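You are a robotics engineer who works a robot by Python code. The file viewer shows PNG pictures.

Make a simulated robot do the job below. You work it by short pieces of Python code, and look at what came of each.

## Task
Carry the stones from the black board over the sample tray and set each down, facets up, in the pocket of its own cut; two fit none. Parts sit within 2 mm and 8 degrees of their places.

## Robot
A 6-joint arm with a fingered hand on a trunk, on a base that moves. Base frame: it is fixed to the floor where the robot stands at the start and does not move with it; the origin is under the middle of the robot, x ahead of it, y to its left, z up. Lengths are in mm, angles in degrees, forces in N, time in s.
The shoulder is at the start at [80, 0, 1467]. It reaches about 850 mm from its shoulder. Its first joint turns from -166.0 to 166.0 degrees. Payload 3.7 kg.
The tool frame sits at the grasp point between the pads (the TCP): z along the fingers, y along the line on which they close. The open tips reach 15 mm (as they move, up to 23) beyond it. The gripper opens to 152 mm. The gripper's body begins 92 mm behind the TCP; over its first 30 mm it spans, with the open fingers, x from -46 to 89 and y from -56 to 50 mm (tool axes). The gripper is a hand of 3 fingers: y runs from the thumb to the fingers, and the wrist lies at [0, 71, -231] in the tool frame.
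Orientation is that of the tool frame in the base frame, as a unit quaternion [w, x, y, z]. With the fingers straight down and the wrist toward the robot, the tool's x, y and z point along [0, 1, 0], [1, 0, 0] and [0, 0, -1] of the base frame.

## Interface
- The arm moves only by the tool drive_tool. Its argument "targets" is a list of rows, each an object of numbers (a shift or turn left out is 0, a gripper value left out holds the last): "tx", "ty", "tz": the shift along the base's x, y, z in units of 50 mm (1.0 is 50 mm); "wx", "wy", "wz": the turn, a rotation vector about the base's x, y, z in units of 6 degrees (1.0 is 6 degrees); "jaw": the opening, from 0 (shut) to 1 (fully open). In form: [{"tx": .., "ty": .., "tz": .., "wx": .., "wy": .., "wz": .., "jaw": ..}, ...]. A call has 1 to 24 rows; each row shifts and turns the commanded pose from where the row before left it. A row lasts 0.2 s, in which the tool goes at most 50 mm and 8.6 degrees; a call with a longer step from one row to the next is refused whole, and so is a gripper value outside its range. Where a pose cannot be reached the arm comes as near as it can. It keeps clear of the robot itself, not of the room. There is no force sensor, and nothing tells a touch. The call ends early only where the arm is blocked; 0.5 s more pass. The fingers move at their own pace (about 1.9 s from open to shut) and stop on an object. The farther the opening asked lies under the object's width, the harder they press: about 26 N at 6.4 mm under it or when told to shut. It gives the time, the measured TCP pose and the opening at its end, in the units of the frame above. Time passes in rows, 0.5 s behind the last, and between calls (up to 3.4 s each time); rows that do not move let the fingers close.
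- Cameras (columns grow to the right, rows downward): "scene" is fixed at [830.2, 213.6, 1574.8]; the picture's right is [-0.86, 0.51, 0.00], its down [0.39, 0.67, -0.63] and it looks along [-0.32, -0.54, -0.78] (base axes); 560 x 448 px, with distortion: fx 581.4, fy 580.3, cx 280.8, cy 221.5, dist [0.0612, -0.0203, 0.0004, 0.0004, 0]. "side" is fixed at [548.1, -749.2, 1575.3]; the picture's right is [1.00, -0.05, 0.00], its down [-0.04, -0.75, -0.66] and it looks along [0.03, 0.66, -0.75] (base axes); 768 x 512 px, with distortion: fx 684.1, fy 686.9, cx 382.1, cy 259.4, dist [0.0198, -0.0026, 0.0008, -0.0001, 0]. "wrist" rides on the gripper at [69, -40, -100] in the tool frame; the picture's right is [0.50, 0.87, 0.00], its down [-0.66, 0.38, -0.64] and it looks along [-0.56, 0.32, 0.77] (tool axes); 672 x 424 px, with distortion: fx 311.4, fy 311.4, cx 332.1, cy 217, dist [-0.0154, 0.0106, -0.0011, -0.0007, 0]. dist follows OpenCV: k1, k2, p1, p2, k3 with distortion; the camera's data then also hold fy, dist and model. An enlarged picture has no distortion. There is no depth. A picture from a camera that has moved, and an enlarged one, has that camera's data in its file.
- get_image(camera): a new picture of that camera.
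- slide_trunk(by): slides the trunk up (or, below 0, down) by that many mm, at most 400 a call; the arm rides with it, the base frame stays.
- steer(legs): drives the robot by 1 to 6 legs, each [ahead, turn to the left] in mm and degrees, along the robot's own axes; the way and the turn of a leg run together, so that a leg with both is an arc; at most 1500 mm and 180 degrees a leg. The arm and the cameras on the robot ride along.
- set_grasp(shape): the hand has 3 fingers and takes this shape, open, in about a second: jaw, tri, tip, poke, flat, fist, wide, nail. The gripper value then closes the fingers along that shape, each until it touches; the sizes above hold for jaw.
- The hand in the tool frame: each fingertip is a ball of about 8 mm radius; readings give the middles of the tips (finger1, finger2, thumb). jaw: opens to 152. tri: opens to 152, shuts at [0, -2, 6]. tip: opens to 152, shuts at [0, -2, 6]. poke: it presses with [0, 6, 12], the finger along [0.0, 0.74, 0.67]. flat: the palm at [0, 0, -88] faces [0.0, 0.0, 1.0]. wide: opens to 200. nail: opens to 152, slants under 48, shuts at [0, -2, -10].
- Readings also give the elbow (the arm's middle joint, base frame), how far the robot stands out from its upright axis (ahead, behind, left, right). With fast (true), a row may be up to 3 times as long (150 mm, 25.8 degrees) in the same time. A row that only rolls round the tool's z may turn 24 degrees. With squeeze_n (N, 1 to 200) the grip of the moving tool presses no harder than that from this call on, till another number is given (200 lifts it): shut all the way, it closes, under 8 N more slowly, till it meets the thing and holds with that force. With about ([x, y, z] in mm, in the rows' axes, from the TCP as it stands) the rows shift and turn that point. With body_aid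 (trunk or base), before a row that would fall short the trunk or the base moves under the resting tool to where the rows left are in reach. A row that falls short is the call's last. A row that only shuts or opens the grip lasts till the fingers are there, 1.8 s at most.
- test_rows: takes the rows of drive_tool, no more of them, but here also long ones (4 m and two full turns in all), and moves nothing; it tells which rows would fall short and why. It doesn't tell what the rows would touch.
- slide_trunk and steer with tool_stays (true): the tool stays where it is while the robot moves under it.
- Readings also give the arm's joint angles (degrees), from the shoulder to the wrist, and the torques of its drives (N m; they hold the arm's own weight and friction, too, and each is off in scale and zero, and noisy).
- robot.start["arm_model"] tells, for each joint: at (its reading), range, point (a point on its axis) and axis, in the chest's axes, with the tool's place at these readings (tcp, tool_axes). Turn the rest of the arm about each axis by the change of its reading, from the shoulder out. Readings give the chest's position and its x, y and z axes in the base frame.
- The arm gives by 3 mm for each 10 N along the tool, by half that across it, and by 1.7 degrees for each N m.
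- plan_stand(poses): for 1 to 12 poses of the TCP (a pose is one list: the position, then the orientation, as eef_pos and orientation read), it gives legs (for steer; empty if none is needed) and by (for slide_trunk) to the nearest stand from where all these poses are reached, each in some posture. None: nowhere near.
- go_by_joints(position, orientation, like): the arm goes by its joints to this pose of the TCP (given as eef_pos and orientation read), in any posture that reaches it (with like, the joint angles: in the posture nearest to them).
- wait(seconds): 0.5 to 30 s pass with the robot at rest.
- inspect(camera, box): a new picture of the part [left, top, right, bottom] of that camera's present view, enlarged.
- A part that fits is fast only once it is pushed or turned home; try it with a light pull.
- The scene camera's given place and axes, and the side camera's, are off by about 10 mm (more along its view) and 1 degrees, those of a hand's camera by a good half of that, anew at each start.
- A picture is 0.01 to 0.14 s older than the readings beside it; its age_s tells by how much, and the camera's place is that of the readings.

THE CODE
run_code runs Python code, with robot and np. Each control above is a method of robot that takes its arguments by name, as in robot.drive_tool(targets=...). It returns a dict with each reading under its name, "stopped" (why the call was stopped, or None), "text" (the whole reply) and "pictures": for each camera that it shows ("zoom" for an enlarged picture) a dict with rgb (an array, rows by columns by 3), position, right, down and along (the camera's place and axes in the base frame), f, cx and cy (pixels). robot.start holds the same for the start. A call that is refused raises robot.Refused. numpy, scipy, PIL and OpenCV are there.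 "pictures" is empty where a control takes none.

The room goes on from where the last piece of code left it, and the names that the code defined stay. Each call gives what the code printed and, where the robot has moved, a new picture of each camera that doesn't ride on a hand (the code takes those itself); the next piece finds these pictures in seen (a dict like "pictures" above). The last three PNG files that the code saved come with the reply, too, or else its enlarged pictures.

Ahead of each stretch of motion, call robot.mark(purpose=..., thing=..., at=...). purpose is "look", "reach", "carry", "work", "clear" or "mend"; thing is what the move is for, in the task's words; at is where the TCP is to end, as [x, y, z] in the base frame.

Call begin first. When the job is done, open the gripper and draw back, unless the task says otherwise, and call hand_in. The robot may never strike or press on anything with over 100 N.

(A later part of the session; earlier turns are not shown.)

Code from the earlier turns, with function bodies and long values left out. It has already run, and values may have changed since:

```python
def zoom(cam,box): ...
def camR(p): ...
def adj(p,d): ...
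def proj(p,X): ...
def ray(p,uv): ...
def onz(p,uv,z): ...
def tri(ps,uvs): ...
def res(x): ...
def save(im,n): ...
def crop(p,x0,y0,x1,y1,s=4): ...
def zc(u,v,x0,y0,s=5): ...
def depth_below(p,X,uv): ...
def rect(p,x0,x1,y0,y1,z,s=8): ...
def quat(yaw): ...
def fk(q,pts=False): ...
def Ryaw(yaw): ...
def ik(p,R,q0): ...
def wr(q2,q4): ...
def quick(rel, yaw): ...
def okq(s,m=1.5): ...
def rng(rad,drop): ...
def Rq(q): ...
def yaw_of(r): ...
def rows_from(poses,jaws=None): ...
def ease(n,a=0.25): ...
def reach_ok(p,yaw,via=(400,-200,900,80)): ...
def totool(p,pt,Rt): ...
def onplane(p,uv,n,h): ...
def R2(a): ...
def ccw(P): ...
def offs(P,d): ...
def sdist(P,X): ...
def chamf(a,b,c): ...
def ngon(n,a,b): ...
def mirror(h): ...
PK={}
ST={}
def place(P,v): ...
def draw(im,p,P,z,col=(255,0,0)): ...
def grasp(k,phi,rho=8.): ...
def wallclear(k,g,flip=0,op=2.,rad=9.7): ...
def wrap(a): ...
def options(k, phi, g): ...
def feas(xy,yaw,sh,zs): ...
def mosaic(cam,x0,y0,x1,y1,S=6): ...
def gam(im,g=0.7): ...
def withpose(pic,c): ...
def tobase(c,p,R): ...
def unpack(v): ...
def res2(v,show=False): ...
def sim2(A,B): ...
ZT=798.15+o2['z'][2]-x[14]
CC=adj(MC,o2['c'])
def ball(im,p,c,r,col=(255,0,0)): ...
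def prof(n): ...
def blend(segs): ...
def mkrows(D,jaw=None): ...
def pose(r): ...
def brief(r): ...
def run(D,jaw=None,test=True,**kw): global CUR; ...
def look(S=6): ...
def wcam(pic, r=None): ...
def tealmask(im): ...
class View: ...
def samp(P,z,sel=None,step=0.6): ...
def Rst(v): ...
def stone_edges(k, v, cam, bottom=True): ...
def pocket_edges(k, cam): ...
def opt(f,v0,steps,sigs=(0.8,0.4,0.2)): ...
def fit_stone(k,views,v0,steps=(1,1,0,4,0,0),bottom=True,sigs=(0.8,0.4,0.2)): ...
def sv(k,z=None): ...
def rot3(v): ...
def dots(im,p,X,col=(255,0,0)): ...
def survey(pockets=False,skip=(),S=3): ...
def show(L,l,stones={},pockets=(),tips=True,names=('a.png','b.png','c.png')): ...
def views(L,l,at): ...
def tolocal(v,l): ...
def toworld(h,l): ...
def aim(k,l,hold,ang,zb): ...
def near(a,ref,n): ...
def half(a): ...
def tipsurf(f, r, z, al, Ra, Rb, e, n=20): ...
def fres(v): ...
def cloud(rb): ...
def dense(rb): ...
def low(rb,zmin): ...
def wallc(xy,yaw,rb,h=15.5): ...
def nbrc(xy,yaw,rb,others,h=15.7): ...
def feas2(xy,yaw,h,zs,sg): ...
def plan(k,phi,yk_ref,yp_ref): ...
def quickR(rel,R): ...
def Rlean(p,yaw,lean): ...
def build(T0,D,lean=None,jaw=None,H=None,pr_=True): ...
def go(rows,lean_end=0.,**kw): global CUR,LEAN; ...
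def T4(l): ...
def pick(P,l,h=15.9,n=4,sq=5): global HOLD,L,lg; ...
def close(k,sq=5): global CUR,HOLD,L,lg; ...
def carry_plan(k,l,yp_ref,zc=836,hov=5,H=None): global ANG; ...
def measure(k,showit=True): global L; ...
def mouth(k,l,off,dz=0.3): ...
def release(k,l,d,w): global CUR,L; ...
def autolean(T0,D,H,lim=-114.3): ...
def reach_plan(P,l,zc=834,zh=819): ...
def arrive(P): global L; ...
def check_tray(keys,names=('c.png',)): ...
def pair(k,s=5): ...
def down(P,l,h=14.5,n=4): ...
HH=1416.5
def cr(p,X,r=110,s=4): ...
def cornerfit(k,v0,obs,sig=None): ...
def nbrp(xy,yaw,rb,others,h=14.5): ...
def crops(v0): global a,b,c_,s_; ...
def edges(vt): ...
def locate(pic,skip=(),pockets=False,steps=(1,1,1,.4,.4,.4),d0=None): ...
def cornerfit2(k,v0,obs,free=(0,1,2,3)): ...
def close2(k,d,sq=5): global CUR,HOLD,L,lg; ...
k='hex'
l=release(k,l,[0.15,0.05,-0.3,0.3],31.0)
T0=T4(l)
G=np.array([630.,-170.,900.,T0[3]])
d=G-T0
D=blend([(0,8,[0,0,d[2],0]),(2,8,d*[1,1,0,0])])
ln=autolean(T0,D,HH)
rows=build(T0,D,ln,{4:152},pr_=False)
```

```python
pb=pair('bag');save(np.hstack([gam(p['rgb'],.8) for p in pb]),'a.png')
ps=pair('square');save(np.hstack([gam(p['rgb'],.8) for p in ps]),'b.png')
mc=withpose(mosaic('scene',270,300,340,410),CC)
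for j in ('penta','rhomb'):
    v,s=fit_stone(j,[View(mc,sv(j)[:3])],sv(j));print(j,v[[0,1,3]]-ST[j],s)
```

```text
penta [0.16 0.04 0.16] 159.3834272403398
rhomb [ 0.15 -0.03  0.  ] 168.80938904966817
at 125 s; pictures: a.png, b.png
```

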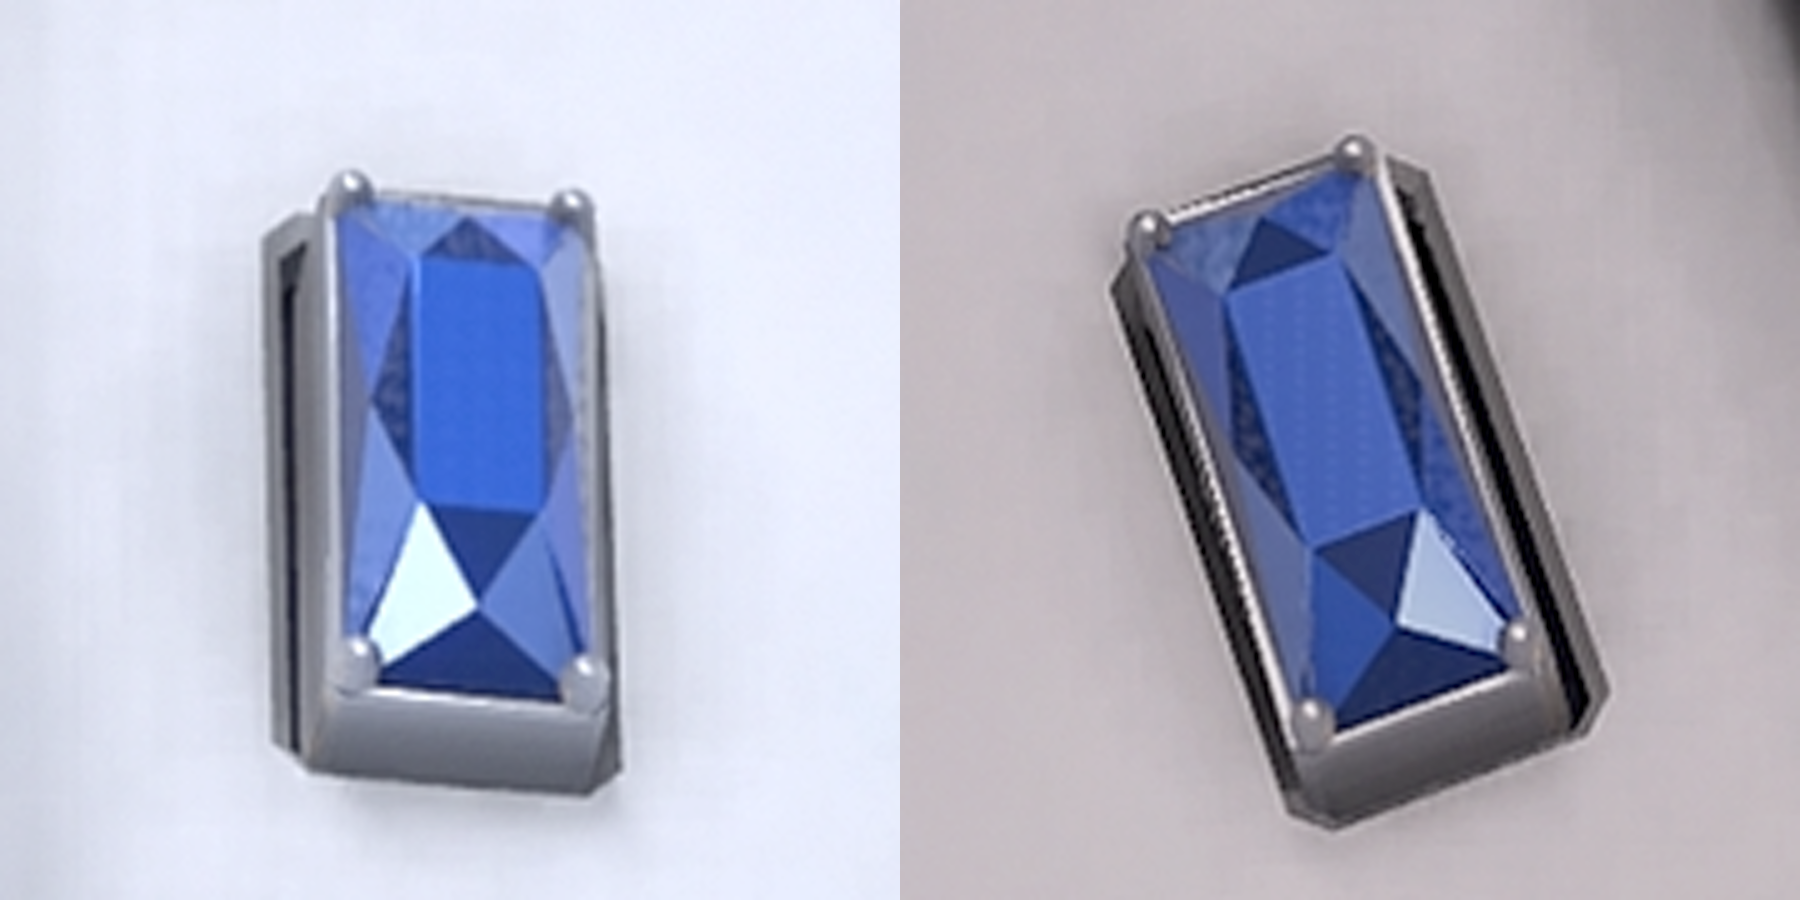

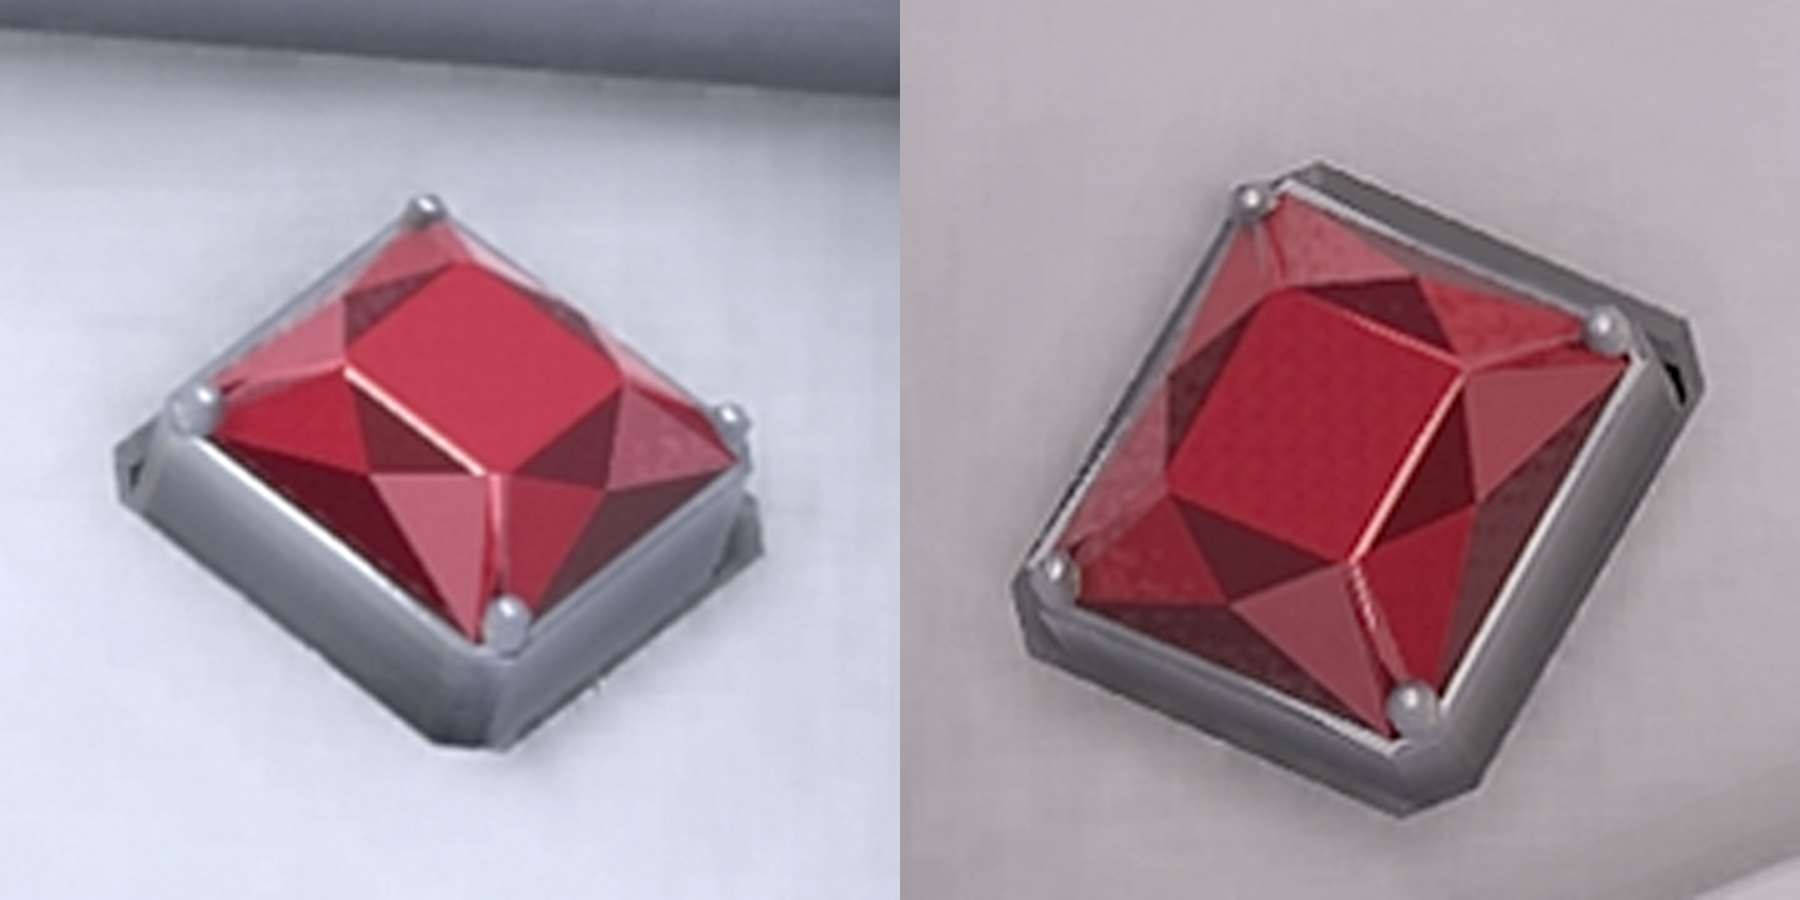

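```python
for j,pp,pts in (('bag',pb,[((351,190),(620,638)),((571,208),(412,718)),((358,657),(453,154)),((585,675),(248,229))]),('square',ps,[((425,208),(513,700)),((731,419),(156,573)),((507,615),(350,200)),((200,402),(704,327))])):
    X=np.array([tri(pp,[np.array(a,float),np.array(b,float)]) for a,b in pts]);print(j,'prong heights',(X[:,2]-(ZT-3.65)).round(2),'centre off',(X[:,:2].mean(0)-PK[j][:2]).round(2))
```

```text
bag prong heights [9.65 9.59 9.64 9.72] centre off [ 0.35 -0.34]
square prong heights [10.03  9.93  9.88  9.78] centre off [0.42 0.6 ]
at 125 s; pictures: none, as the robot has not moved
```

Request:
hand_in()

```text
Handed in.
```

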